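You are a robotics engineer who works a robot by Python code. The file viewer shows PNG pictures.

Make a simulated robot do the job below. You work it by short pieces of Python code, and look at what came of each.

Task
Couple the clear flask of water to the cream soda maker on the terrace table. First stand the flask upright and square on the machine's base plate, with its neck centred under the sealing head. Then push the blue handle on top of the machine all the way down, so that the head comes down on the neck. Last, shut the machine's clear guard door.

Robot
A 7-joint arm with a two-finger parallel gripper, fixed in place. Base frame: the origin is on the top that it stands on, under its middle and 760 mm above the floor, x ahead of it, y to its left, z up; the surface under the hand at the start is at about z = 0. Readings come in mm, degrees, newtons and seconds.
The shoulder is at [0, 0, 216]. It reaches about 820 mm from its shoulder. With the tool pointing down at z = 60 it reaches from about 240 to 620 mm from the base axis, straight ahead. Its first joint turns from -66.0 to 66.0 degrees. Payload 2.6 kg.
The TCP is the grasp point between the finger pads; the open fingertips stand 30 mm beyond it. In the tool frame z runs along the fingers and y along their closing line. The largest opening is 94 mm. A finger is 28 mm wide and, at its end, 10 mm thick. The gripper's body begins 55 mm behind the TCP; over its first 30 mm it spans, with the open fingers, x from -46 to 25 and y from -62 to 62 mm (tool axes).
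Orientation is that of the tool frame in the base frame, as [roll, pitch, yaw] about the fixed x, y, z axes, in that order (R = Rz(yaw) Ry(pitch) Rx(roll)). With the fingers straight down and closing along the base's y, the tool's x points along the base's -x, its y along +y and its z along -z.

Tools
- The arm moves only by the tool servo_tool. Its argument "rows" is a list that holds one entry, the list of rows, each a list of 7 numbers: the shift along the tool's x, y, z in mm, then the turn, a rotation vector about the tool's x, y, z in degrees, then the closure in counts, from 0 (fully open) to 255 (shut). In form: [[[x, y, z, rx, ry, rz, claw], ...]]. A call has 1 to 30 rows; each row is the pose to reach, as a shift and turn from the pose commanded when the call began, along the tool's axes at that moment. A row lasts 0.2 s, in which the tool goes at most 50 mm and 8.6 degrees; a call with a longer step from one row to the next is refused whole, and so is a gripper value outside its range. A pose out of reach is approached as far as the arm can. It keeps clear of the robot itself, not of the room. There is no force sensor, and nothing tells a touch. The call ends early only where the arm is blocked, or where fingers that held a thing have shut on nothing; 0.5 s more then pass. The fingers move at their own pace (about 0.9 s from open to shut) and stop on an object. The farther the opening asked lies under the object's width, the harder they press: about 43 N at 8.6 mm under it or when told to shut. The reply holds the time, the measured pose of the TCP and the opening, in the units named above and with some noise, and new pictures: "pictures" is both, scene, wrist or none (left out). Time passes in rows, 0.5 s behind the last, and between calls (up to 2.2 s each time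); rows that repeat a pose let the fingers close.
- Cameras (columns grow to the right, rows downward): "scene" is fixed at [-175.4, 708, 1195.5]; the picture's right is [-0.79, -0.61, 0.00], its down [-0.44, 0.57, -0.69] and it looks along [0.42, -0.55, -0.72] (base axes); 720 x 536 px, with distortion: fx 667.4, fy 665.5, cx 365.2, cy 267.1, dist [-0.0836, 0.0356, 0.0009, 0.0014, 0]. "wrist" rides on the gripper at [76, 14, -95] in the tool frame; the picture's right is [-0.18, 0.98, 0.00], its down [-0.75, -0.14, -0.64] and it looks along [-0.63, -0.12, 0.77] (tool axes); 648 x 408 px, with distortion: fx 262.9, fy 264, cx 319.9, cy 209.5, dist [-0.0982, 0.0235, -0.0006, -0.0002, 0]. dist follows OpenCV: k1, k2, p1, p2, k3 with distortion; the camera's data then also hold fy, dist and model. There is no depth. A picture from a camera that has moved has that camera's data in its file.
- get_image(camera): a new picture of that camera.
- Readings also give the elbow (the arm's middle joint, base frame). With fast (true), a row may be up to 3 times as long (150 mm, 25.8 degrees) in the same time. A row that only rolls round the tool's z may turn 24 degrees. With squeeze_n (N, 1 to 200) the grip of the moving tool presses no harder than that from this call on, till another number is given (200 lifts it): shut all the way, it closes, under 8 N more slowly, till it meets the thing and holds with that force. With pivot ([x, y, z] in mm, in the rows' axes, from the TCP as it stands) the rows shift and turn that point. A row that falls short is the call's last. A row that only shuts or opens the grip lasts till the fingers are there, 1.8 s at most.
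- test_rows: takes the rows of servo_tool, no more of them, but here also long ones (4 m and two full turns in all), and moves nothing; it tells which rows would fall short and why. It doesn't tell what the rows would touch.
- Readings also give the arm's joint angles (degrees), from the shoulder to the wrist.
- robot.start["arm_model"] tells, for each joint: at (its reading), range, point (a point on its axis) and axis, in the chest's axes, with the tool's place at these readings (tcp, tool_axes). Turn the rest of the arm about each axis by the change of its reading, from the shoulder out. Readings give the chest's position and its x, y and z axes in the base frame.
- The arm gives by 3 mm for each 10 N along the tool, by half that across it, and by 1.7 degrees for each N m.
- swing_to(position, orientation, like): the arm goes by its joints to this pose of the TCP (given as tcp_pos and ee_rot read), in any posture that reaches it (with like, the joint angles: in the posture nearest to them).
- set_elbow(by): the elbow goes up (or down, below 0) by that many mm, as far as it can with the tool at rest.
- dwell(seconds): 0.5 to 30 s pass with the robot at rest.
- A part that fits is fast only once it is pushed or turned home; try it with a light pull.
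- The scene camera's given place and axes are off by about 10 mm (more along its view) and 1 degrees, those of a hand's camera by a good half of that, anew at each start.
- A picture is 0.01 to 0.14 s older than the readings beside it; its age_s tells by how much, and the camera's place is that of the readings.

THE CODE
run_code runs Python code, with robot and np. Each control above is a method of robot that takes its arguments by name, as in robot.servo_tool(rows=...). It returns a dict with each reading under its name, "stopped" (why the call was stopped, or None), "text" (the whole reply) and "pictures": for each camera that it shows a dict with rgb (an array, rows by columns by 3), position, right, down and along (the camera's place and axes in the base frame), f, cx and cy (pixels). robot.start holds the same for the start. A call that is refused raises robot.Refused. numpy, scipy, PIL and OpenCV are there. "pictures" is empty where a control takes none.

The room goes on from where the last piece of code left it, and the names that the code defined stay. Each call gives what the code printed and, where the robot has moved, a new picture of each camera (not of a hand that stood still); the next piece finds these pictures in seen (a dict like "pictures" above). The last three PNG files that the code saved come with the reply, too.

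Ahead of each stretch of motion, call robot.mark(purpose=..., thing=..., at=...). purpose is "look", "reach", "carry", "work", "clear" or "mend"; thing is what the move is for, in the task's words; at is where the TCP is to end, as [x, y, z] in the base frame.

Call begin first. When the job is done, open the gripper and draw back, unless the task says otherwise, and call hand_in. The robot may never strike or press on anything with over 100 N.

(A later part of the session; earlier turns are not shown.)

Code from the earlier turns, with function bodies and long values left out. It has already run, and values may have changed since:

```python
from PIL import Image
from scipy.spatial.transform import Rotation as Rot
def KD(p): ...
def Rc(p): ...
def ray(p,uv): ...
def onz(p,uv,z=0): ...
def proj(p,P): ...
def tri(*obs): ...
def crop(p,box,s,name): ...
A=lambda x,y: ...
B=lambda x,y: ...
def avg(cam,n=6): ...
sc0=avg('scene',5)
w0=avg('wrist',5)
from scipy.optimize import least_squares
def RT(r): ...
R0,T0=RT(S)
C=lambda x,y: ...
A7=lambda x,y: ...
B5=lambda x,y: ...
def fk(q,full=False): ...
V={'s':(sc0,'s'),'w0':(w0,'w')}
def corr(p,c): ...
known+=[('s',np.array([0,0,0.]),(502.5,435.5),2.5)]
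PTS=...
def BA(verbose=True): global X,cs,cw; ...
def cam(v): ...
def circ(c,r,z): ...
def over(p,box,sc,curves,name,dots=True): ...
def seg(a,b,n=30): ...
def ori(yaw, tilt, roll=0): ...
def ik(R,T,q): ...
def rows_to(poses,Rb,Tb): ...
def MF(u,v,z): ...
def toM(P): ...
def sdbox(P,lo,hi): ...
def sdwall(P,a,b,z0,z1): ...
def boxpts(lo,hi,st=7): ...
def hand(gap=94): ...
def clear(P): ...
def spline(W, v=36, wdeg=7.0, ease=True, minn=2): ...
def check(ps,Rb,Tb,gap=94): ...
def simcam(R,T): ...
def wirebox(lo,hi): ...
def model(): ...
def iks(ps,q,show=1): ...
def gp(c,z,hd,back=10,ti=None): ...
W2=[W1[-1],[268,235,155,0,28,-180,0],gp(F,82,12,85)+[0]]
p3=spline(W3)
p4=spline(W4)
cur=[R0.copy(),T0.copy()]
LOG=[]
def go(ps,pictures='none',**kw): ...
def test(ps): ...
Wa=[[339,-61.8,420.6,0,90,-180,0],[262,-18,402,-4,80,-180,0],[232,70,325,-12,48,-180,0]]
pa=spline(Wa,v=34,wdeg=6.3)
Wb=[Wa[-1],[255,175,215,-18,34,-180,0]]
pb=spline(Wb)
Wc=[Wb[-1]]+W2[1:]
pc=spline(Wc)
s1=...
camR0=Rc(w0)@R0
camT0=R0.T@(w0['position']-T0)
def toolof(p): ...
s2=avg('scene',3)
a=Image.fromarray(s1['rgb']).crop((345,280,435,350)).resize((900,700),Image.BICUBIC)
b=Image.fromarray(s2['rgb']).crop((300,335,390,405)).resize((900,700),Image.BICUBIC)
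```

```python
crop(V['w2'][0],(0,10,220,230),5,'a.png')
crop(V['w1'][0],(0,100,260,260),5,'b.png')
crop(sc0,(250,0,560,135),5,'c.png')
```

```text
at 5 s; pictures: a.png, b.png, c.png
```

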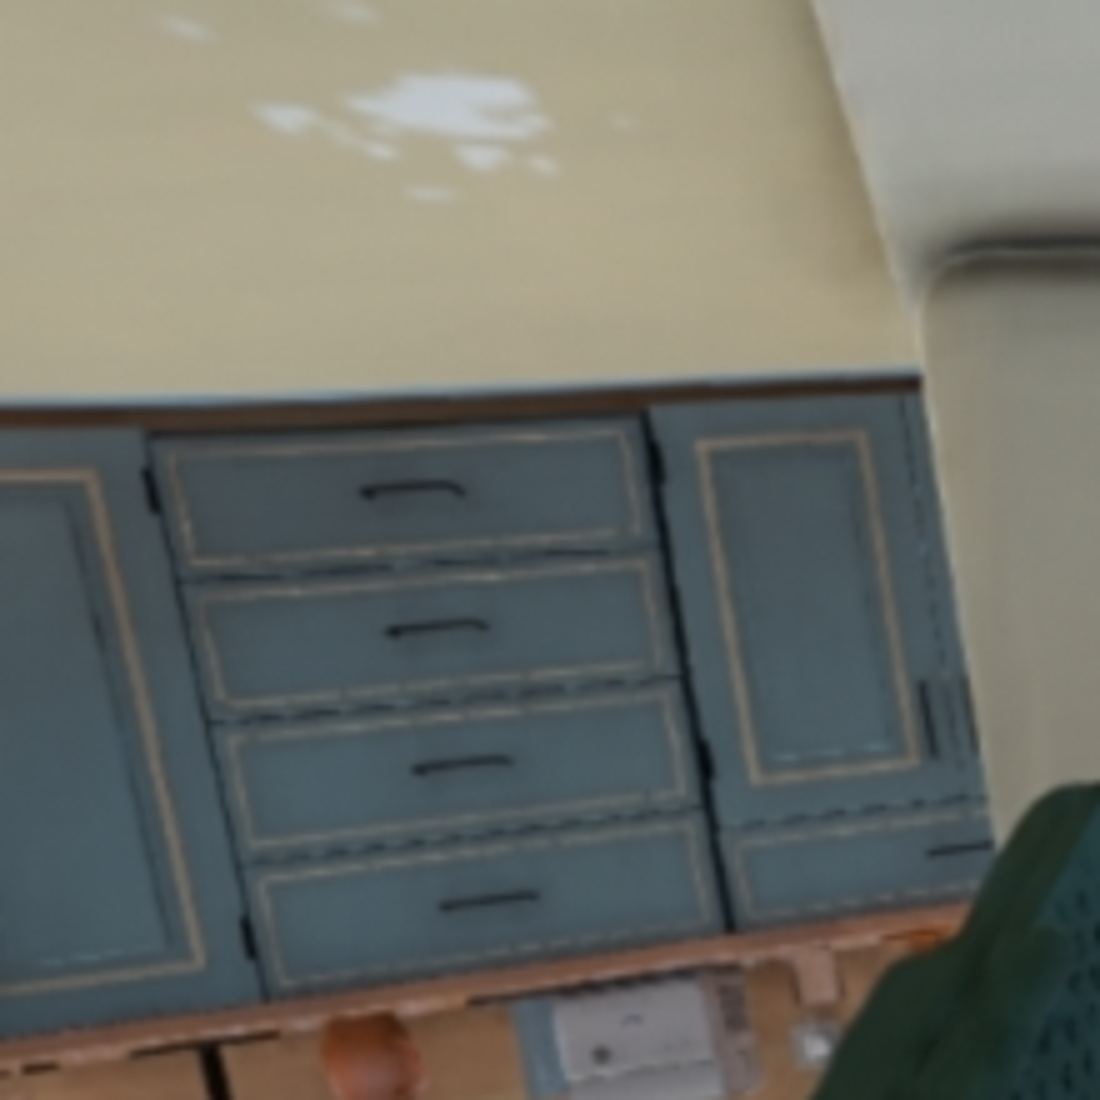

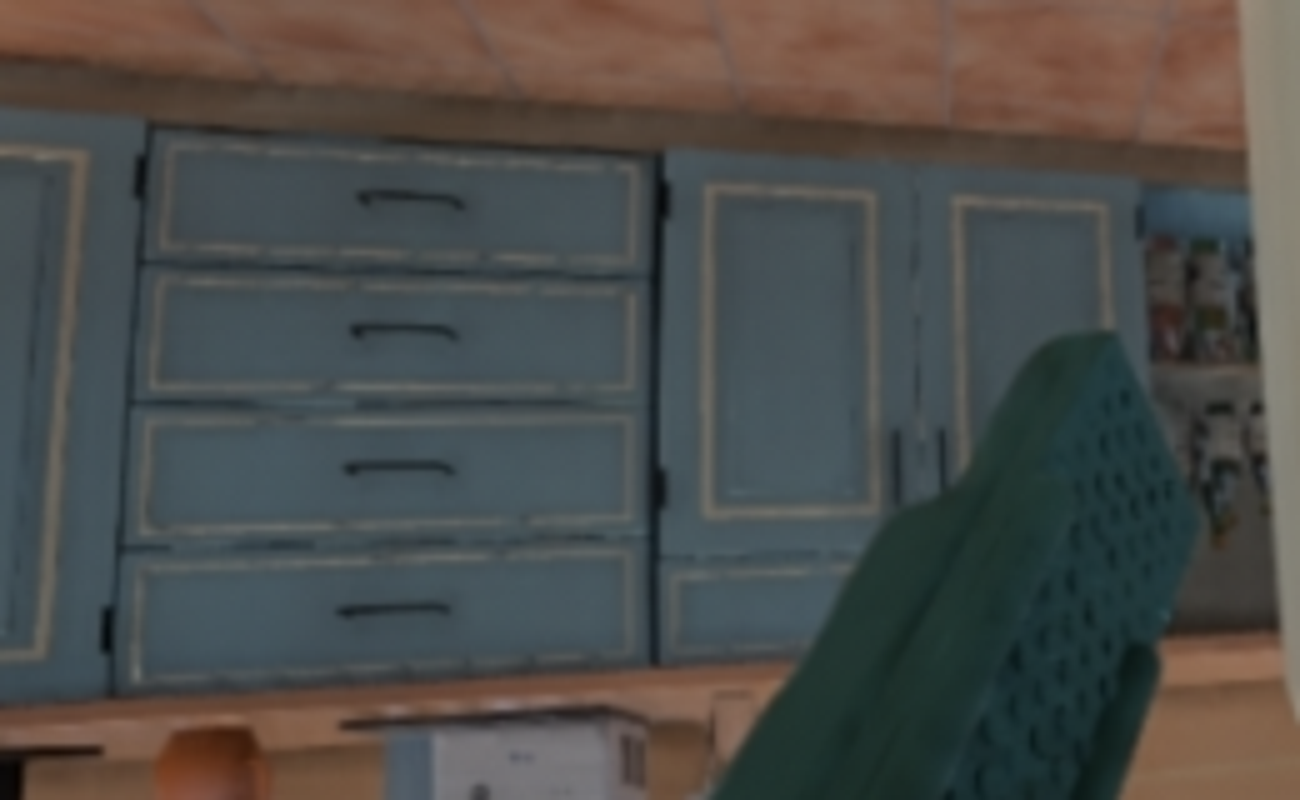

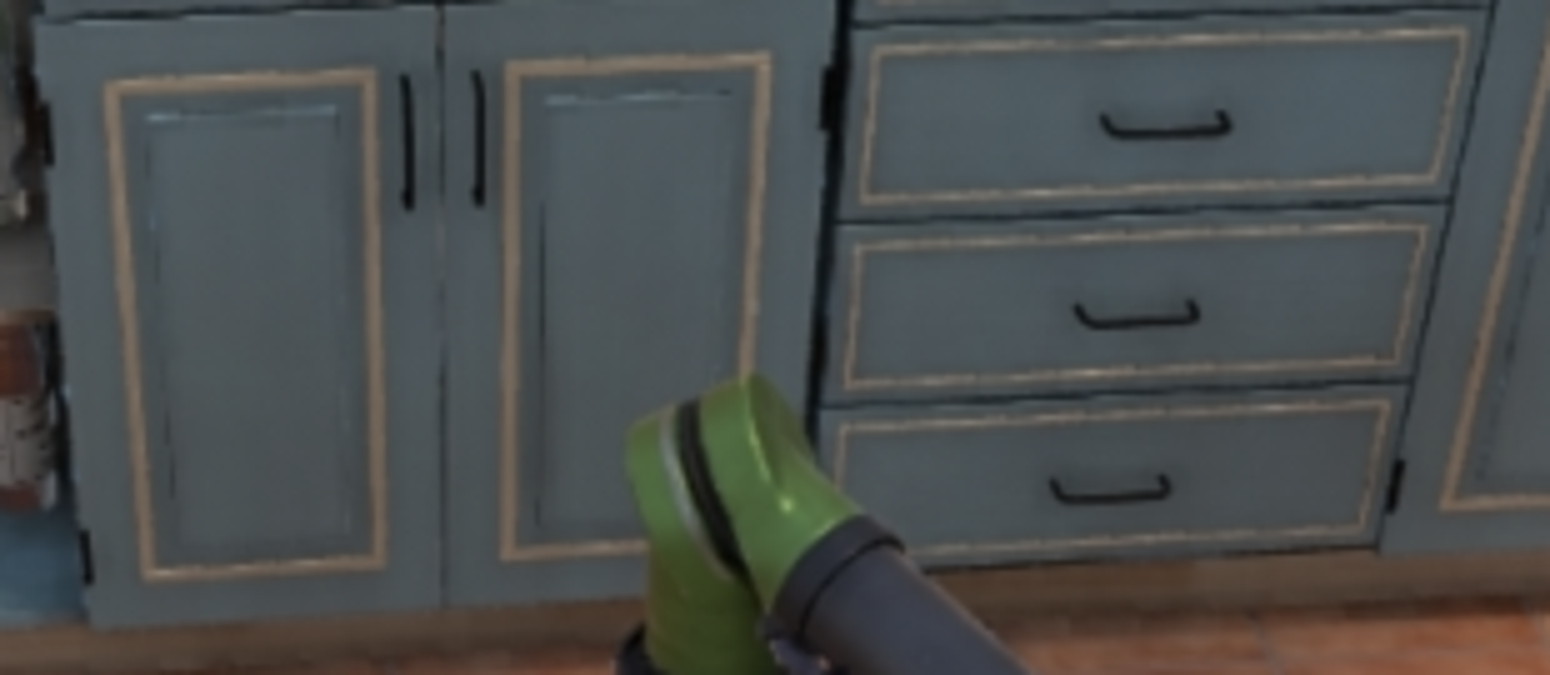

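```python
def U(x0,y0,s): return lambda x,y:(x0+x/s-.5,y0+y/s-.5)
a1=U(180,0,4);a2=U(140,0,4);b2=U(380,0,5);b1=U(400,0,5);c2=U(0,10,5);c1=U(0,100,5);cS=U(250,0,5);f1=U(345,280,10);f2=U(300,335,10)
R1,T1=toolof(V['w1'][0]);R2,T2=toolof(V['w2'][0])
known+=[('s',T1+R1@(-14,57,30),f1(125,287),.8),('s',T1+R1@(14,57,30),f1(192,420),.8),('s',T2+R2@(-14,47,30),f2(138,350),.8),('s',T2+R2@(-14,57,30),f2(95,375),.8),('s',T2+R2@(-14,-47,30),f2(582,112),.8),('s',T2+R2@(-14,-57,30),f2(622,90),.8)]
PTS['stain'][0].update(s=f1(540,540),w2=c2(458,104))
del PTS['hbot']
PTS.update({
'st2':({'s':f1(678,505),'w2':c2(287,118)},0),
'st3':({'s':f1(538,472),'w2':c2(483,156),'w0':B(36,202)},0),
'st4':({'s':f1(586,642),'w2':c2(353,11),'w0':B(94,88)},0),
'st5':({'s':f1(709,600),'w2':c2(186,26),'w0':B(20,60)},0),
'dot':({'s':A7(338,1073),'w1':a1(711,710),'w2':a2(532,1085)},None),
'dhb':({'w1':a1(608,141),'w2':a2(545,221)},None),
'dht':({'w1':a1(664,556),'w2':a2(643,898)},None),
'dcb':({'w1':a1(878,170),'w2':a2(870,199),'s':B5(143,535)},None),
'dtop':({'w1':b1(467,737),'w0':B(1143,595)},None),
'hb':({'w1':b1(275,211),'w2':b2(103,413),'s':B5(174,595)},None),
'ht':({'w1':b1(347,495),'s':B5(151,472)},None),
'tcorner':({'w1':b1(207,544),'w2':b2(262,424),'s':(119.5,305.5)},0),
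'k1':({'w1':c1(412,195),'w2':c2(413,486),'s':cS(1112,496)},None),
'k2':({'w1':c1(404,329),'w2':c2(437,626),'s':cS(1140,320)},None),
'k3':({'w1':c1(399,466),'w2':c2(461,764),'s':cS(1168,131)},None),
'k4':({'w1':c1(80,155),'w2':c2(92,475),'s':cS(1448,505)},None),
'k5':({'w1':c1(708,513),'w2':c2(756,778),'s':cS(763,60)},None),
'k6':({'w1':c1(871,197),'w2':c2(862,436),'s':cS(508,553)},None),
'k7':({'w1':c1(875,511),'w2':c2(915,764),'s':cS(513,68)},None),
'r1':({'w1':b1(788,595),'w2':b2(1150,198)},None),
})
PTS['button'][0]['w1']=a1(508,999)
BA()
```

```text
cs [-2.66, 0.99, 6.48, 0.37, -0.92, 0.6] cw [2.85, 0.31, 2.18, -0.12, -0.36, 0.19] cost 92.95215303691087
stain [311.9 -92.4  -0.3] sd [1.1 1.4 0.8] {'s': [0.2, 0.1], 'w0': [0.3, 0.1], 'w2': [-0.1, 0.2]}
plFR [292.4  43.2  13.2] sd [1.4 1.4 3. ] {'s': [0.3, 0.1], 'w0': [0.1, 0.2]}
plFL [381.3 131.8  10.9] sd [1.8 1.6 3. ] {'s': [1.0, 0.5], 'w0': [0.3, 0.8]}
mouth [355.3 279.8 201.6] sd [1.2 1.4 1.5] {'s': [-0.4, -0.3], 'w0': [-0.1, -0.3]}
water [353.  281.3 107.7] sd [1.4 1.5 1.8] {'s': [0.2, 0.1], 'w0': [0.1, 0.2]}
button [446.4 -24.9 341.4] sd [1.4 0.8 1.1] {'s': [1.1, -0.1], 'w0': [0.5, 0.5], 'w1': [-0.2, -0.7]}
dbot [436.5 210.3  19.4] sd [1.8 1.6 2.6] {'s': [-0.0, -0.0], 'w0': [-0.0, -0.0]}
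htop [463.4 221.3 183.4] sd [1.5 1.5 1.9] {'s': [0.4, 0.5], 'w0': [0.1, 0.4]}
cloth [507.5 474.9   1. ] sd [2.  2.  0.9] {'s': [-0.2, -0.2], 'w0': [-0.1, -0.3]}
st2 [ 292.5 -120.1    0.1] sd [1.3 2.2 0.9] {'s': [0.4, 0.0], 'w2': [0.2, -0.1]}
st3 [ 323.8 -108.4   -0.2] sd [1.1 1.5 0.8] {'s': [0.1, -0.1], 'w2': [0.1, 0.2], 'w0': [0.1, -0.2]}
st4 [287.3 -74.8   0.1] sd [1.1 1.4 0.8] {'s': [0.1, 0.1], 'w2': [-0.1, -0.1], 'w0': [0.0, 0.2]}
st5 [ 272.1 -101.9   -0. ] sd [1.1 1.4 0.8] {'s': [0.2, 0.0], 'w2': [-0.1, 0.0], 'w0': [0.3, 0.3]}
dot [353.2  70.5 283.4] sd [1.3 0.9 0.7] {'s': [-0.1, 0.0], 'w1': [-0.8, -0.5], 'w2': [0.9, 0.6]}
dhb [470.6  45.6  20.2] sd [3.3 1.7 2.4] {'w1': [-0.2, -0.1], 'w2': [0.2, 0.1]}
dht [375.4  65.5 238.3] sd [3.1 3.8 1.1] {'w1': [4.3, 1.3], 'w2': [-26.3, -1.1]}
dcb [532.  145.4  22.2] sd [2.7 1.3 1.9] {'w1': [-0.5, -0.6], 'w2': [0.7, 0.2], 's': [0.2, -0.6]}
dtop [436.8 211.  257.6] sd [1.5 1.5 1.2] {'w1': [-1.1, -0.7], 'w0': [1.1, 0.4]}
hb [448.4 203.4 110.8] sd [1.9 0.9 1.2] {'w1': [-0.6, -0.7], 'w2': [0.3, 0.5], 's': [-0.3, -0.0]}
ht [448.7 203.3 191. ] sd [2.  1.1 1.5] {'w1': [0.1, -0.2], 's': [0.0, -0.5]}
tcorner [873.6 245.7   0.5] sd [3.6 2.  1. ] {'w1': [-0.9, -0.4], 'w2': [-0.0, -0.1], 's': [-0.5, 0.4]}
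k1 [ 1102.8 -1891.8  -579.4] sd [14.9 31.3 16.6] {'w1': [-0.3, 0.2], 'w2': [-0.0, -0.1], 's': [-0.3, -0.0]}
k2 [ 1098.8 -1887.1  -383.4] sd [13.3 27.8 12.9] {'w1': [-0.3, 0.1], 'w2': [-0.1, -0.0], 's': [-0.3, -0.0]}
k3 [ 1096.3 -1883.1  -191.2] sd [12.1 25.  10.1] {'w1': [-0.4, 0.1], 'w2': [0.2, -0.1], 's': [-0.2, 0.0]}
k4 [  859.8 -2159.1  -621.7] sd [11.4 34.2 16.6] {'w1': [-0.0, 0.1], 'w2': [-0.0, -0.1], 's': [-0.1, 0.0]}
k5 [ 1379.1 -1648.4  -125.1] sd [14.6 22.   9.5] {'w1': [-0.0, -0.2], 'w2': [0.4, 0.1], 's': [0.2, -0.0]}
k6 [ 1529.8 -1481.2  -612.6] sd [20.7 25.9 17.2] {'w1': [-0.1, -0.1], 'w2': [0.4, -0.0], 's': [0.2, -0.0]}
k7 [ 1528.5 -1482.4  -116.9] sd [15.8 19.9  9.3] {'w1': [0.1, -0.0], 'w2': [0.2, -0.0], 's': [0.2, -0.0]}
r1 [3442.5 1898.6 -735.2] sd [214.7 111.4  63.8] {'w1': [-0.3, -0.2], 'w2': [0.2, 0.2]}
[('w0', [-0.1, -0.5]), ('w0', [1.3, 1.1]), ('w0', [-1.2, -1.3]), ('w0', [-0.8, 0.6]), ('s', [0.4, -0.2]), ('s', [-0.8, -0.1]), ('s', [-0.1, 0.5]), ('s', [-0.9, 0.1]), ('s', [-3.2, 2.3]), ('s', [-0.9, 0.3]), ('s', [0.1, 1.1]), ('s', [0.3, -0.5]), ('s', [-0.3, -0.4]), ('s', [-0.2, -0.3]), ('s', [0.4, -0.5])]
at 5 s; pictures: none, as the robot has not moved
```

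```python
del PTS['dht']
known=[k for k in known if np.linalg.norm(k[1])>1]
cv_={}
def cam(v):
    p=corr(V[v][0],cs if V[v][1]=='s' else cw); return corr(p,cv_[v]) if v in cv_ else p
def BA(verbose=True):
    global cs,cw,X,cv_
    names=list(PTS); wv=[k for k in V if V[k][1]=='w']; o0=12+6*len(wv)
    x0=np.r_[cs,cw,np.zeros(6*len(wv)),np.concatenate([tri(*[(cam(v),uv) for v,uv in PTS[n][0].items()])[0] for n in names])]
    def res(x):
        c={k:corr(p,x[:6] if t=='s' else x[6:12]) for k,(p,t) in V.items()}
        r=[x[:3]/[7,7,12],x[3:6]/.7,x[6:9]/4,x[9:12]/.45]
        for j,k in enumerate(wv): d=x[12+6*j:18+6*j]; c[k]=corr(c[k],d); r+=[d[:3]/.6,d[3:]/.08]
        for v,P,uv,s in known: r.append((proj(c[v] if v=='s' else corr(V[v][0],x[6:12]),P)[0]-uv)/s)
        for i,n in enumerate(names):
            P=x[o0+3*i:o0+3+3*i]
            for v,uv in PTS[n][0].items(): r.append((proj(c[v],P)[0]-uv)/.5)
            if PTS[n][1] is not None: r.append([(P[2]-PTS[n][1])/1.])
        return np.concatenate(r)
    o=least_squares(res,x0,loss='soft_l1',f_scale=2,x_scale='jac',max_nfev=25); x=o.x; cs,cw=x[:6],x[6:12]
    cv_={k:x[12+6*j:18+6*j] for j,k in enumerate(wv)}
    X={n:x[o0+3*i:o0+3+3*i] for i,n in enumerate(names)}
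    print('cs',np.round(cs,2).tolist(),'cw',np.round(cw,2).tolist(),'cost',o.cost,{k:np.round(v,2).tolist() for k,v in cv_.items()})
    print({n:X[n].round(1).tolist() for n in names if n[0] not in 'kr'})
BA()
def dist_circle(p,uv,c,r,z):
    t=np.linspace(0,2*np.pi,721); q=proj(p,np.c_[c[0]+r*np.cos(t),c[1]+r*np.sin(t),z+0*t]); a=q[:-1];d=q[1:]-a
    k=np.clip(((uv-a)*d).sum(1)/(d*d).sum(1),0,1); return np.linalg.norm(a+k[:,None]*d-uv,axis=1).min()
def lat(p,uv,c):
    o,d=ray(p,uv); n=np.array([-d[1],d[0]])/np.hypot(*d[:2]); return (np.array(c)-o[:2])@n
def zat(p,uv,c):
    o,d=ray(p,uv); return o[2]+d[2]*((np.array(c)-o[:2])@d[:2])/(d[:2]@d[:2])
w1,w2,s=cam('w1'),cam('w2'),cam('s')
def fh(x):
    c=x[:2]
    return [abs(lat(w1,a1(444,680),c))-x[2],abs(lat(w1,a1(749,645),c))-x[2],abs(lat(w2,a2(629,940),c))-x[2],lat(w2,a2(479,922),c),lat(w1,a1(641,1030),c),lat(s,A7(313,720),c)*.6]+[dist_circle(w1,a1(*u),c,x[2],x[3])*.7 for u in [(520,622),(620,604),(700,610)]]+[dist_circle(w2,a2(*u),c,x[2],x[3])*.7 for u in [(400,943),(560,916),(480,987),(400,996)]]+[dist_circle(s,A7(325,1121),c,x[2],x[3])*.7]
o=least_squares(fh,[384,42,38,256]); print('head',o.x,o.fun); Hn=o.x[:2]
print('nozzle tip z',zat(w2,a2(477,903),Hn),'nozzle base',zat(w2,a2(482,945),Hn),'stem base z',zat(s,A7(315,790),Hn),'bar z',zat(s,A7(312,594),Hn))
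def ff(x):
    c=x[:2]
    return [abs(lat(w2,b2(303,40),c))-x[2],abs(lat(w2,b2(322,250),c))-x[2],abs(lat(w2,b2(1020,20),c))-x[2],abs(lat(w2,b2(488,700),c))-x[3],abs(lat(w2,b2(892,620),c))-x[3],abs(lat(w1,b1(798,200),c))-x[3],
       .6*(abs(lat(cam('w0'),U(480,0,7)(500,45),c))-x[2]),.6*(abs(lat(cam('w0'),U(480,0,7)(330,423),c))-x[2]),.6*(abs(lat(s,U(235,360,9)(146,600),c))-x[2]),.6*(abs(lat(s,U(235,360,9)(483,600),c))-x[2])]
o=least_squares(ff,[355,281,35,24]); print('flask',o.x,o.fun); Fn=o.x[:2]
print('flask top',zat(w2,b2(495,778),Fn),zat(w2,b2(893,722),Fn),'shoulder',zat(w2,b2(328,295),Fn),'neck',zat(w2,b2(465,575),Fn))
a,b=X['plFR'],X['plFL']; print('plate',np.degrees(np.arctan2(*(b-a)[1::-1])),np.linalg.norm(b-a),(a+b)/2)
H=Hn;print(toM(np.array([a,b,X['dot'],X['button'],X['dhb'],onz(w2,a2(82,0),12),onz(w2,a2(150,230),12),onz(w2,a2(615,0),12),onz(w2,a2(530,220),12),onz(w2,a2(350,243),12)])))
```

```text
cs [-5.1, 2.38, 7.45, 0.31, -1.04, 0.67] cw [2.93, 0.26, 2.68, -0.17, -0.33, 0.34] cost 21.437044153758208 {'w0': [0.31, 0.56, -0.25, 0.05, -0.04, -0.02], 'w1': [-0.23, -0.74, 0.2, -0.04, 0.04, 0.04], 'w2': [0.2, 0.06, 0.04, -0.02, -0.01, -0.02]}
{'stain': [312.3, -93.1, -0.3], 'plFR': [292.5, 42.7, 13.4], 'plFL': [381.1, 131.3, 11.3], 'mouth': [355.1, 279.7, 201.5], 'water': [352.7, 280.9, 107.7], 'button': [447.3, -24.8, 340.6], 'dbot': [436.0, 209.9, 19.8], 'htop': [463.0, 221.2, 183.5], 'cloth': [506.6, 474.2, 1.1], 'st2': [292.7, -120.9, 0.2], 'st3': [324.2, -109.0, -0.3], 'st4': [287.5, -75.4, 0.3], 'st5': [272.4, -102.6, 0.1], 'dot': [353.2, 70.5, 282.6], 'dhb': [469.9, 45.0, 19.8], 'dcb': [531.6, 144.6, 21.3], 'dtop': [437.0, 211.0, 256.4], 'hb': [448.0, 202.8, 110.0], 'ht': [449.2, 202.5, 188.9], 'tcorner': [871.2, 244.9, 0.3]}
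head [387.1  35.8  41.7 255.2] [-0.3 -0.4  0.1 -0.1  0.1 -0.5  0.5  0.5  0.1  1.2  0.8  1.3  1.1  0.4]
nozzle tip z 241.05435534032645 nozzle base 253.2387667423372 stem base z 339.8780257346308 bar z 408.34735074930927
flask [354.5 279.8  36.2  23.1] [-0.6  1.   1.2  0.3 -0.7  0.4 -0.2 -1.  -0.2 -1.1]
flask top 201.12269741884091 201.59547668008756 shoulder 130.54164593638149 neck 172.71465065834602
plate 45.011165729662785 125.25644359614034 [336.8  87.   12.3]
[[-71.8 -62.   13.4]
 [-71.8  63.3  11.3]
 [-48.5   0.5 282.6]
 [ 85.4  -0.3 340.6]
 [ 52.   65.1  19.8]
 [-33.1 -62.2  12. ]
 [ 74.  -62.3  12. ]
 [-46.8  64.8  12. ]
 [ 66.8  64.2  12. ]
 [ 84.2   2.3  12. ]]
at 5 s; pictures: none, as the robot has not moved
```

```python
F=Fn.copy()
Wc=[Wb[-1],[262,240,150,2,27,-180,0],gp(F,82,12,78)+[0],gp(F,82,12,45)+[0],gp(F,82,12,8)+[0]]
pc=spline(Wc,v=26,wdeg=6); check(pc,*cur)
W4=[Wc[-1],gp(F,107,12,8)+[0],gp((330,200),107,-15,8)+[0],gp(MF(-110,0,0),107,-38,8)+[0],gp(H,107,-40,8)+[0],gp(H,94,-40,8)+[0],gp(H,94,-40,85)+[0]]
p4=spline(W4); check(p4,*pc[-1][:2],72)
if test(pc+p4):
    robot.mark(purpose='reach',thing='clear flask of water',at=[float(x) for x in pc[-1][1]])
    rc=go(pc); V['w3']=(avg('wrist',4),'w'); print(toolof(V['w3'][0])[1])
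    prof=[(36,0),(36,107),(36,130.5),(23,173),(23,201.5)]
    over(cam('w3'),(0,0,648,408),2,[circ(F,r,z) for r,z in prof],'a.png')
```

```text
n 10 {'head': (100, 0), 'col': (217, 0), 'bar': (215, 0), 'plate': (111, 9), 'flask': (8, 9), 'door': (51, 9), 'table': (29, 9)}
max step 25.6 5.9
n 15 {'head': (76, 11), 'col': (46, 11), 'bar': (223, 10), 'plate': (62, 12), 'flask': (0, 1), 'door': (37, 11), 'table': (43, 12)}
max step 44.6 8.7
every row is in reach
time: 9.1
tcp_pos: [349.8, 278.4, 88.6]
ee_rot: [-179.9, 66.1, -168.0]
finger_gap: 94.1
joint angles: [-37.8, 34.0, 17.9, 133.1, -152.8, 73.9, 140.5]
elbow: [150.5, 125.2, 458.8]
joints allow a turn about the tool's z of: [50.0, -320.0]
chest position: [1.4, -0.2, 215.9]
chest axes: [[1.0, 0.0, 0.0], [0.0, 1.0, 0.0], [0.0, 0.0, 1.0]]
err [2.5 0.1 3.3] [-0.  -0.1 -0.1]
[348.4 277.   86.8]
at 9 s; pictures: scene, wrist, a.png
```

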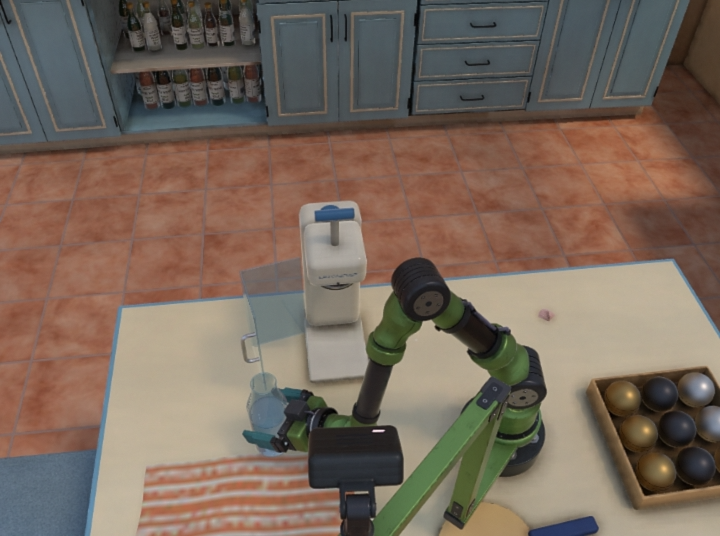

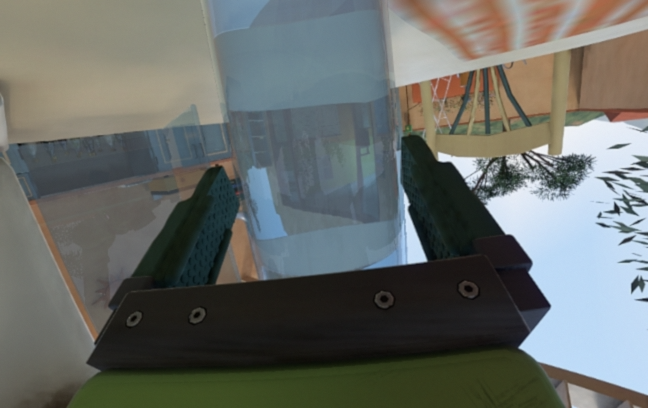

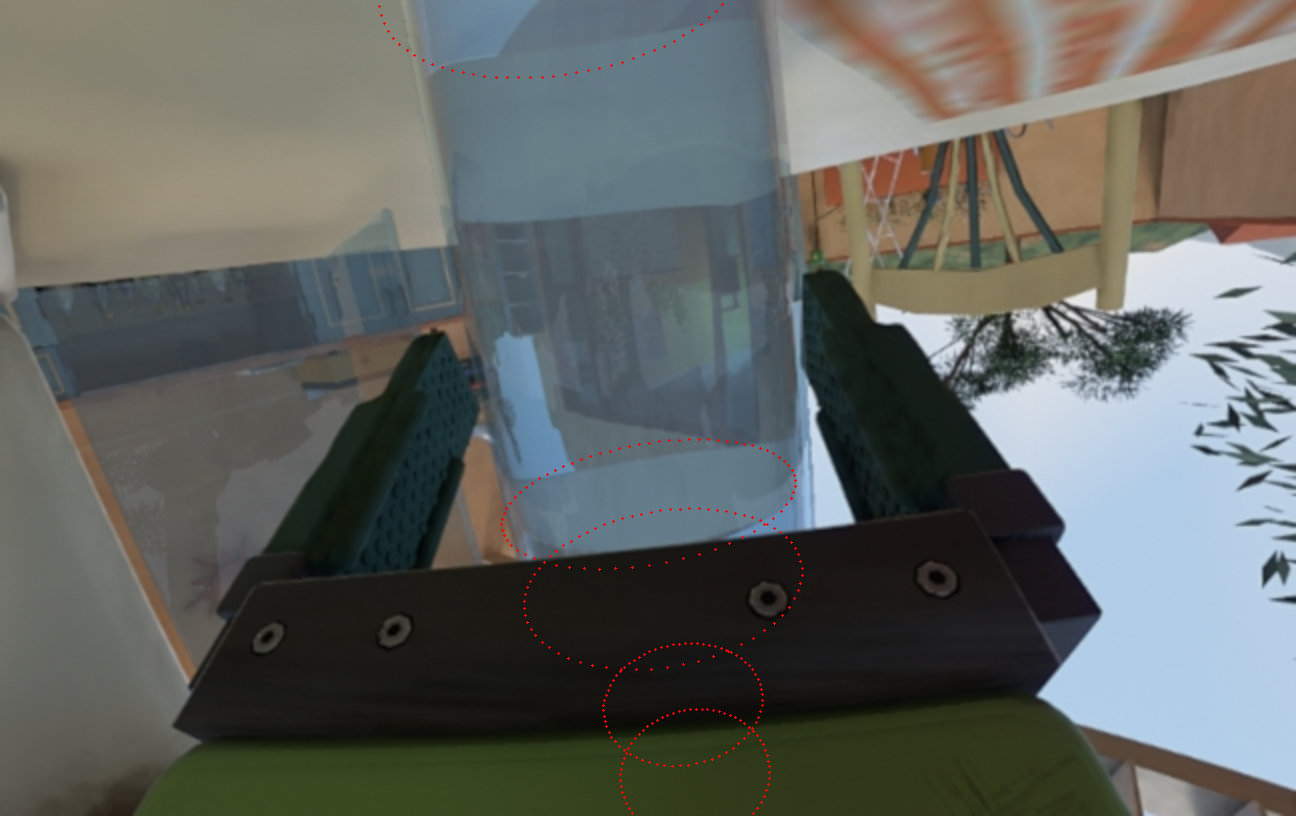

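```python
p=V['w3'][0]
crop(p,(180,0,440,290),4,'a.png')
g=p['rgb'].astype(float)
for row in (5,40,80):
    print(row,np.round(g[row-1:row+2,195:228,0].mean(0)).astype(int)); print(np.round(g[row-1:row+2,385:410,0].mean(0)).astype(int))
print(np.round(g[249:252,400:415,0].mean(0)).astype(int),np.round(g[259:262,244:262,0].mean(0)).astype(int))
s3=avg('scene',4); R3,T3=toolof(p)
over(dict(cam('s'),rgb=s3['rgb']),(235,360,335,470),9,[circ(F,23,201.5),np.array([T3+R3@P for P in [(-14,47,30),(-14,57,30),(14,57,30),(-14,-47,30),(-14,-57,30)]])],'b.png')
```

```text
5 [131 131 132 131 131 131 137 145 141 134 129 124 122 121 120 119 118 114 110 108 108 107 107 107 107 107 107 107 107 107 107 107 107]
[132 134 127 136 139 139 138 137 137 136 136 135 134 134 132 131 130 129 128 128 127 127 125 125 124]
40 [134 134 135 134 135 135 135 136 135 135 135 134 133 141 141 134 127 124 119 113 109 106 103 101 100  99  98  99  98  97  98  97  97]
[110 125 131 136 139 144 156 168 171 171 171 172 173 173 174 174 175 175 176 175 175 176 176 176 176]
80 [150 150 150 150 150 150 150 150 151 151 151 152 152 152 153 154 154 154 154 150 144 146 142 136 132 124 114 109 107 104 101  95  91]
[ 88  92  98 103 111 123 128 136 142 149 167 177 178 178 178 178 179 179 179 180 179 179 179 180 180]
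[120 128 146 155 151 130 132 163 187 190 189 189 189 189 188] [127 124 123 125 125 124 121 121 119 111 101 100 107 109 107 105 101  98]
at 9 s; pictures: a.png, b.png
```

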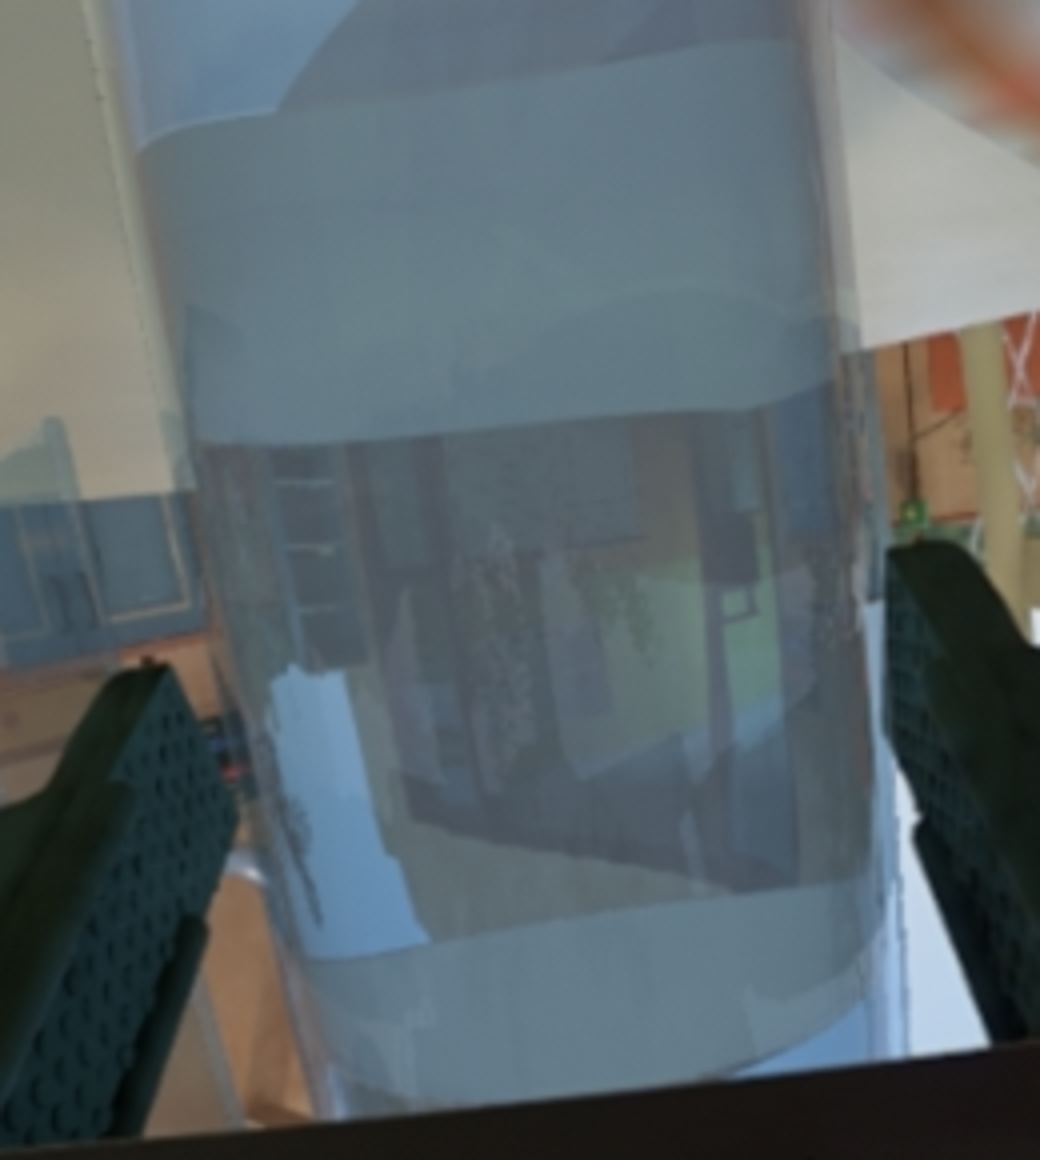

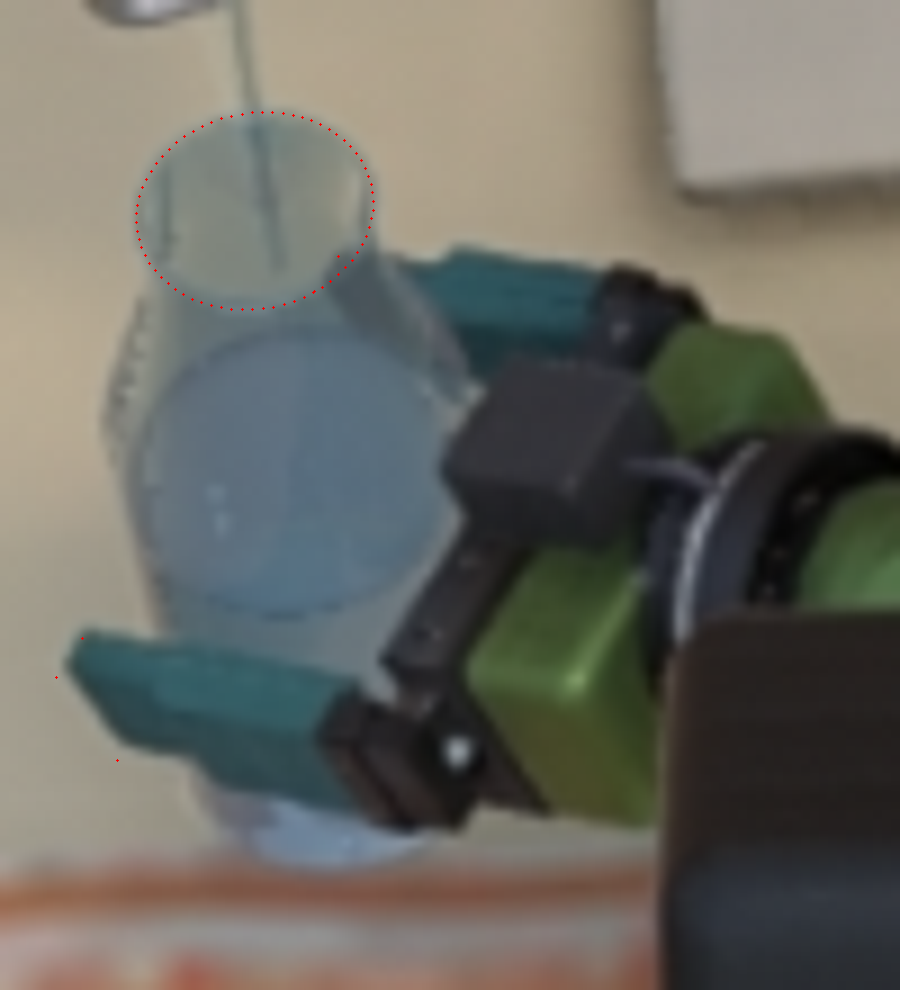

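```python
def flask_in(p,L,Rr,r=36.2):
    o=least_squares(lambda c:[abs(lat(p,u,c))-r for u in L+Rr],toolof_c(p)[1][:2]+toolof_c(p)[0][:2,2]*6); return o.x,o.fun
def toolof_c(p):
    q=corr(w0,cw); R=Rot.from_matrix(Rc(p).T@Rc(q)@R0).as_matrix(); return R,p['position']-R@(R0.T@(q['position']-T0))
c,fn=flask_in(cam('w3'),[(200.7,5),(207.3,40),(214.3,80),(252.5,260)],[(391.3,40),(394.8,80),(407,250)])
d=c-T3[:2]; print(c,fn,'lateral',d@R3[:2,1],'ahead',d@R3[:2,2]/np.linalg.norm(R3[:2,2]))
dy=float(np.clip(d@R3[:2,1],0,5))
Tn=cur[1]+cur[0][:,1]*dy
r=go([(cur[0],Tn,25),(cur[0],Tn,255)],squeeze_n=35)
V['w4']=(avg('wrist',4),'w'); R4,T4=toolof(V['w4'][0]); print(T4)
g=V['w4'][0]['rgb'].astype(float)
for row in (5,40,80):
    print(row,np.round(g[row-1:row+2,185:218,0].mean(0)).astype(int)); print(np.round(g[row-1:row+2,375:400,0].mean(0)).astype(int))
crop(V['w4'][0],(170,0,430,290),4,'a.png')
```

```text
[351.8 283.6] [-1.  -0.7 -0.1  1.7  0.5  0.2 -0.7] lateral 5.818635510087001 ahead 4.726554474992577
time: 10.3
tcp_pos: [347.5, 281.5, 88.0]
ee_rot: [-179.9, 66.0, -168.0]
finger_gap: 76.6
joint angles: [-38.4, 34.2, 18.2, 132.5, -151.9, 74.1, 139.9]
elbow: [150.0, 130.2, 457.8]
joints allow a turn about the tool's z of: [50.0, -320.0]
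chest position: [1.4, -0.2, 215.9]
chest axes: [[1.0, 0.0, 0.0], [0.0, 1.0, 0.0], [0.0, 0.0, 1.0]]
err [ 1.2 -1.7  2.7] [-0.  -0.  -0.1]
[347.3 282.2  85.9]
5 [135 134 133 134 148 147 140 132 127 125 126 126 124 119 115 114 114 113 112 112 112 111 111 111 111 111 111 111 111 110 110 109 110]
[138 138 138 138 137 137 137 138 137 137 136 135 134 134 132 132 130 131 130 130 130 130 130 130 131]
40 [140 140 140 140 141 140 141 141 141 138 135 146 144 135 129 125 124 121 113 108 106 105 104 103 102 102 102 102 101 101 101 101 101]
[138 144 153 162 171 174 174 176 176 177 178 179 180 180 180 181 181 182 183 183 183 183 183 183 183]
80 [156 157 157 156 156 156 156 157 157 156 157 157 156 157 157 157 157 153 147 151 146 139 133 125 116 112 110 106 100  94  93  94  95]
[114 124 138 144 149 153 152 173 183 184 185 184 184 184 185 186 186 186 186 187 187 188 188 188 188]
at 10 s; pictures: scene, wrist, a.png
```

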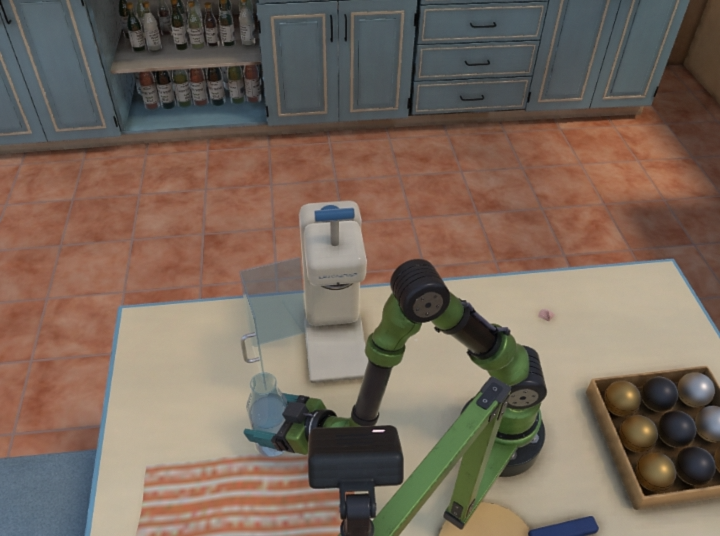

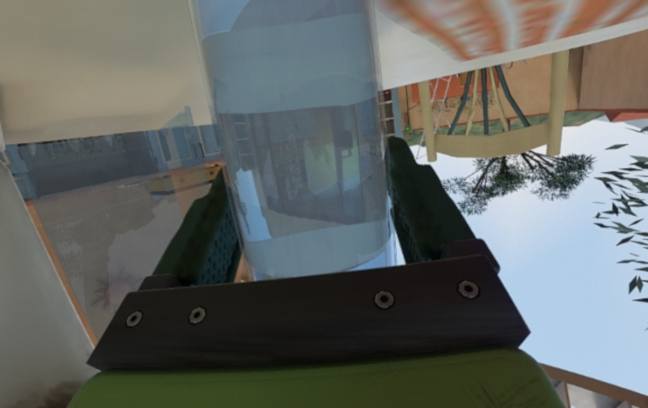

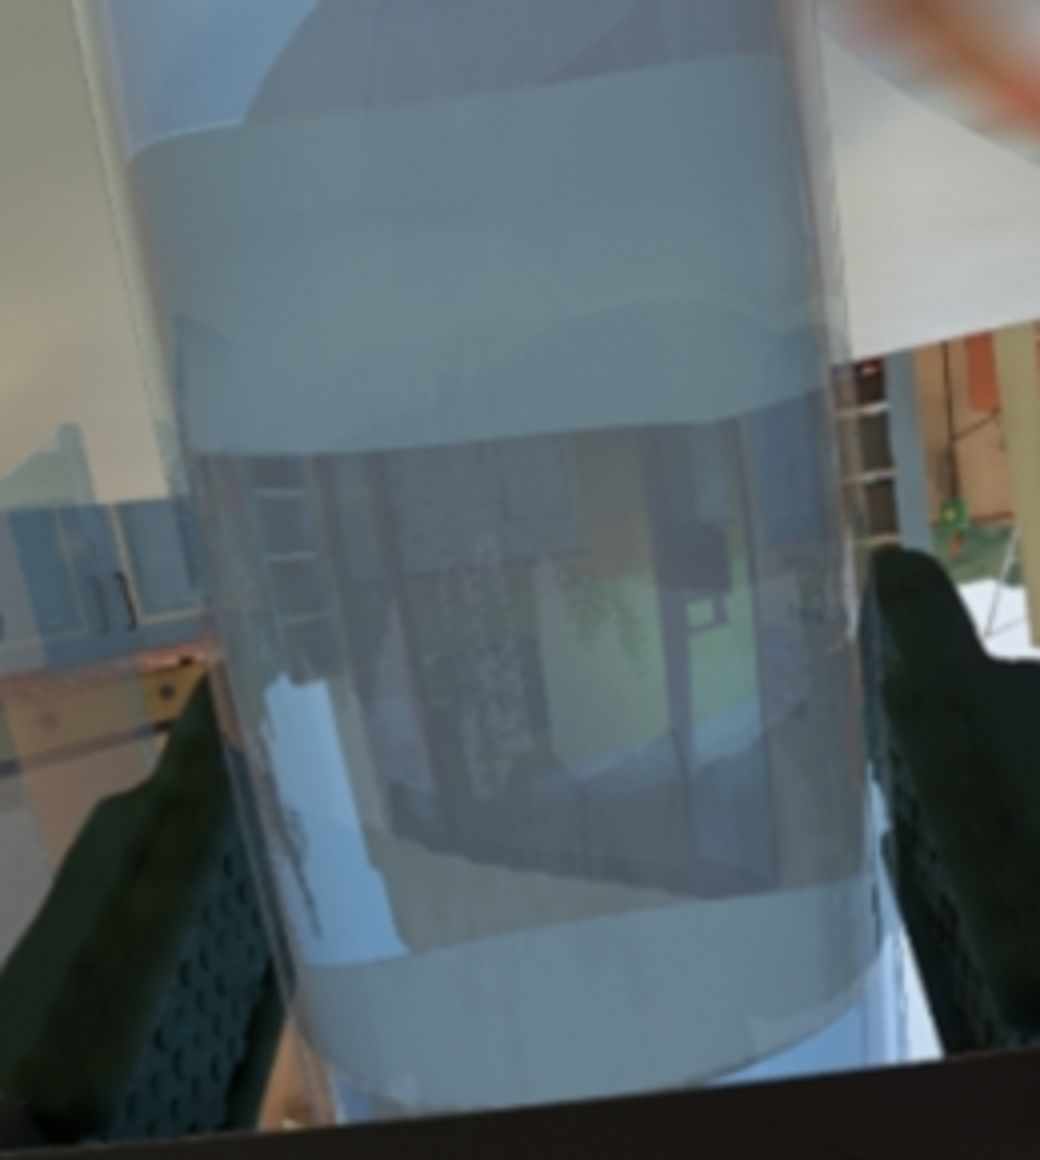

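```python
p=avg('wrist',4); V['w4']=(p,'w'); R4,T4=toolof(p); print(T4)
t=robot.test_rows(rows=[[[0,0,0,0,0,0,255]]]); print({k:v for k,v in t.items() if k!='pictures'})
q=dict(cam('w4')); q['rgb']=(255*(p['rgb']/255.)**.55).astype(np.uint8)
def fing(g): return [T4+seg((14,sg*g/2,30),(14,sg*g/2,-30),15)@R4.T for sg in (-1,1)]+[T4+seg((14,sg*g/2,30),(-14,sg*g/2,30),10)@R4.T for sg in (-1,1)]+[T4+seg((-14,sg*g/2,30),(-14,sg*g/2,-30),15)@R4.T for sg in (-1,1)]
over(q,(120,110,520,310),3.5,fing(76.6),'a.png')
q['rgb']=(255*(V['w3'][0]['rgb']/255.)**.55).astype(np.uint8)
over(q,(120,110,520,310),3.5,fing(94),'b.png')
```

```text
[347.3 282.2  85.9]
{'stopped': None, 'text': 'every row is in reach', 'every row is in reach': ''}
at 10 s; pictures: scene, wrist, a.png, b.png
```

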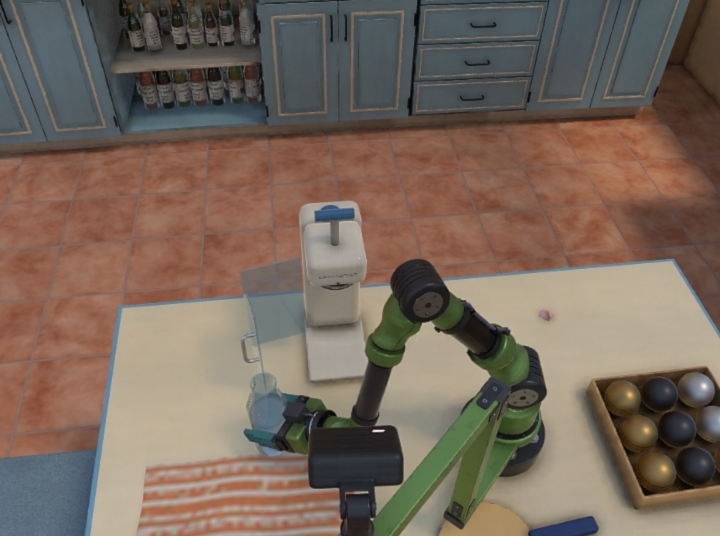

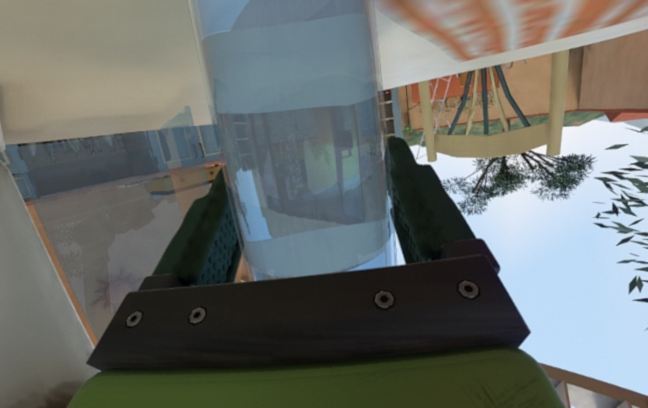

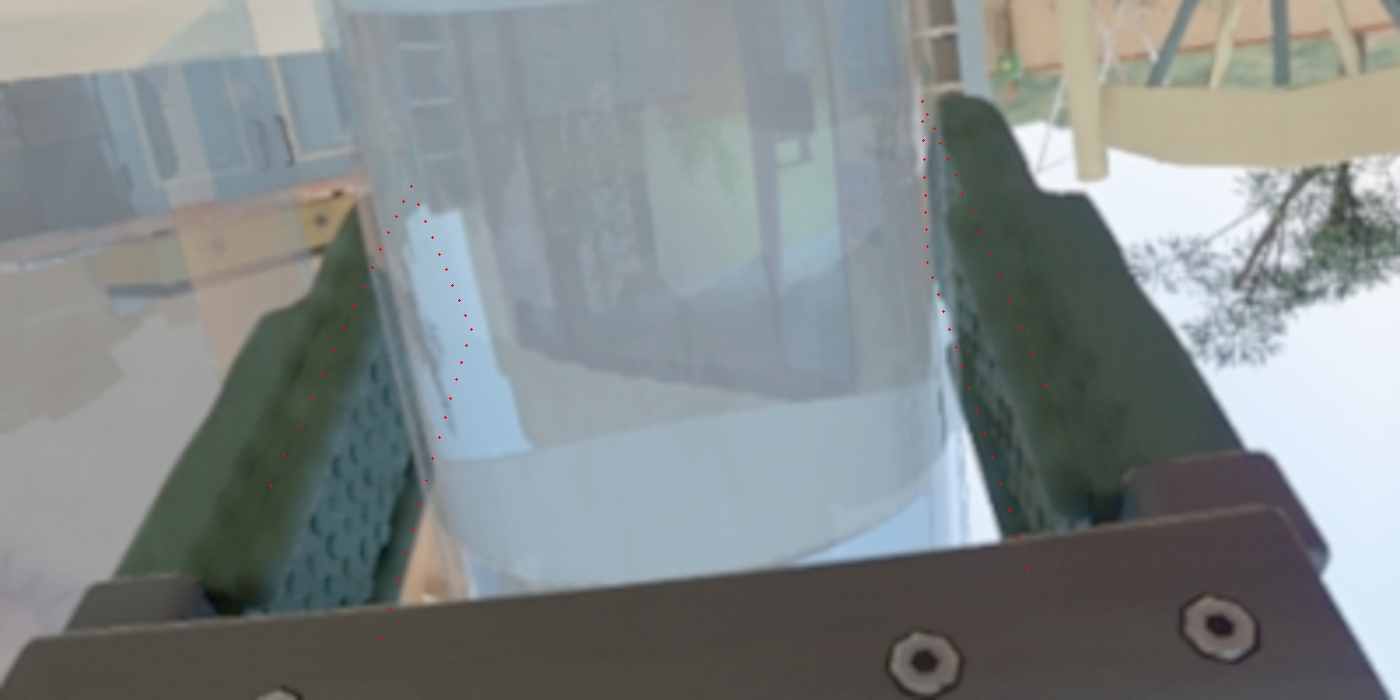

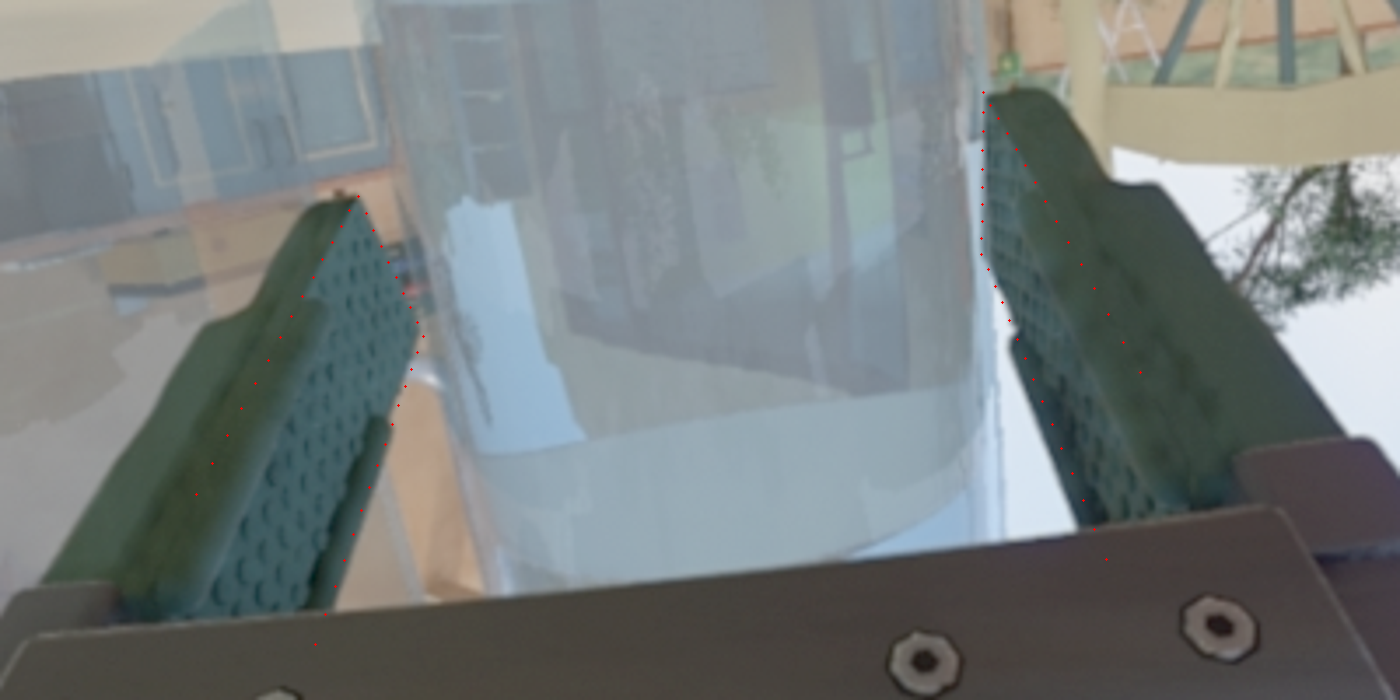

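```python
r=robot.dwell(seconds=0.5); print(r['text'])
p=avg('wrist',4); V['w4']=(p,'w'); R4,T4=toolof(p); print(T4)
g=p['rgb'].astype(float)
for row in (5,40,80):
    print(row,np.round(g[row-1:row+2,185:218,0].mean(0)).astype(int)); print(np.round(g[row-1:row+2,370:400,0].mean(0)).astype(int))
print(np.round(g[255:258,388:405,0].mean(0)).astype(int))
crop(p,(170,0,430,290),4,'a.png')
```

```text
time: 10.8
tcp_pos: [347.5, 281.4, 88.0]
ee_rot: [-179.9, 66.0, -168.1]
finger_gap: 76.6
joint angles: [-38.4, 34.2, 18.2, 132.5, -151.9, 74.1, 139.9]
elbow: [150.0, 130.2, 457.8]
chest position: [1.4, -0.2, 215.9]
chest axes: [[1.0, 0.0, 0.0], [0.0, 1.0, 0.0], [0.0, 0.0, 1.0]]
[347.3 282.1  85.9]
5 [135 135 133 135 148 148 140 133 127 125 126 126 125 119 115 115 114 113 113 112 112 112 111 112 112 112 112 112 111 111 110 110 110]
[129 135 136 129 134 139 139 140 140 139 138 138 138 138 137 136 136 135 134 133 132 131 131 130 130 130 131 130 131 131]
40 [141 141 141 141 141 141 141 141 141 138 136 147 144 136 129 125 125 121 113 108 107 105 105 103 102 102 102 102 101 101 101 101 101]
[ 99 106 119 130 135 140 145 154 163 172 175 175 176 177 178 179 180 180 181 181 181 182 183 184 184 184 184 184 184 184]
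80 [157 157 157 157 157 157 157 157 157 156 156 157 157 158 158 158 158 155 149 151 147 139 134 125 117 113 110 107 101  95  94  94  95]
[ 98  98 100 106 112 114 124 137 143 149 153 152 173 184 185 185 185 185 185 185 186 187 187 187 187 187 188 188 189 189]
[119 122 128 145 160 160 137 132 155 191 199 198 198 201 188 112  36]
at 11 s; pictures: scene, wrist, a.png
```

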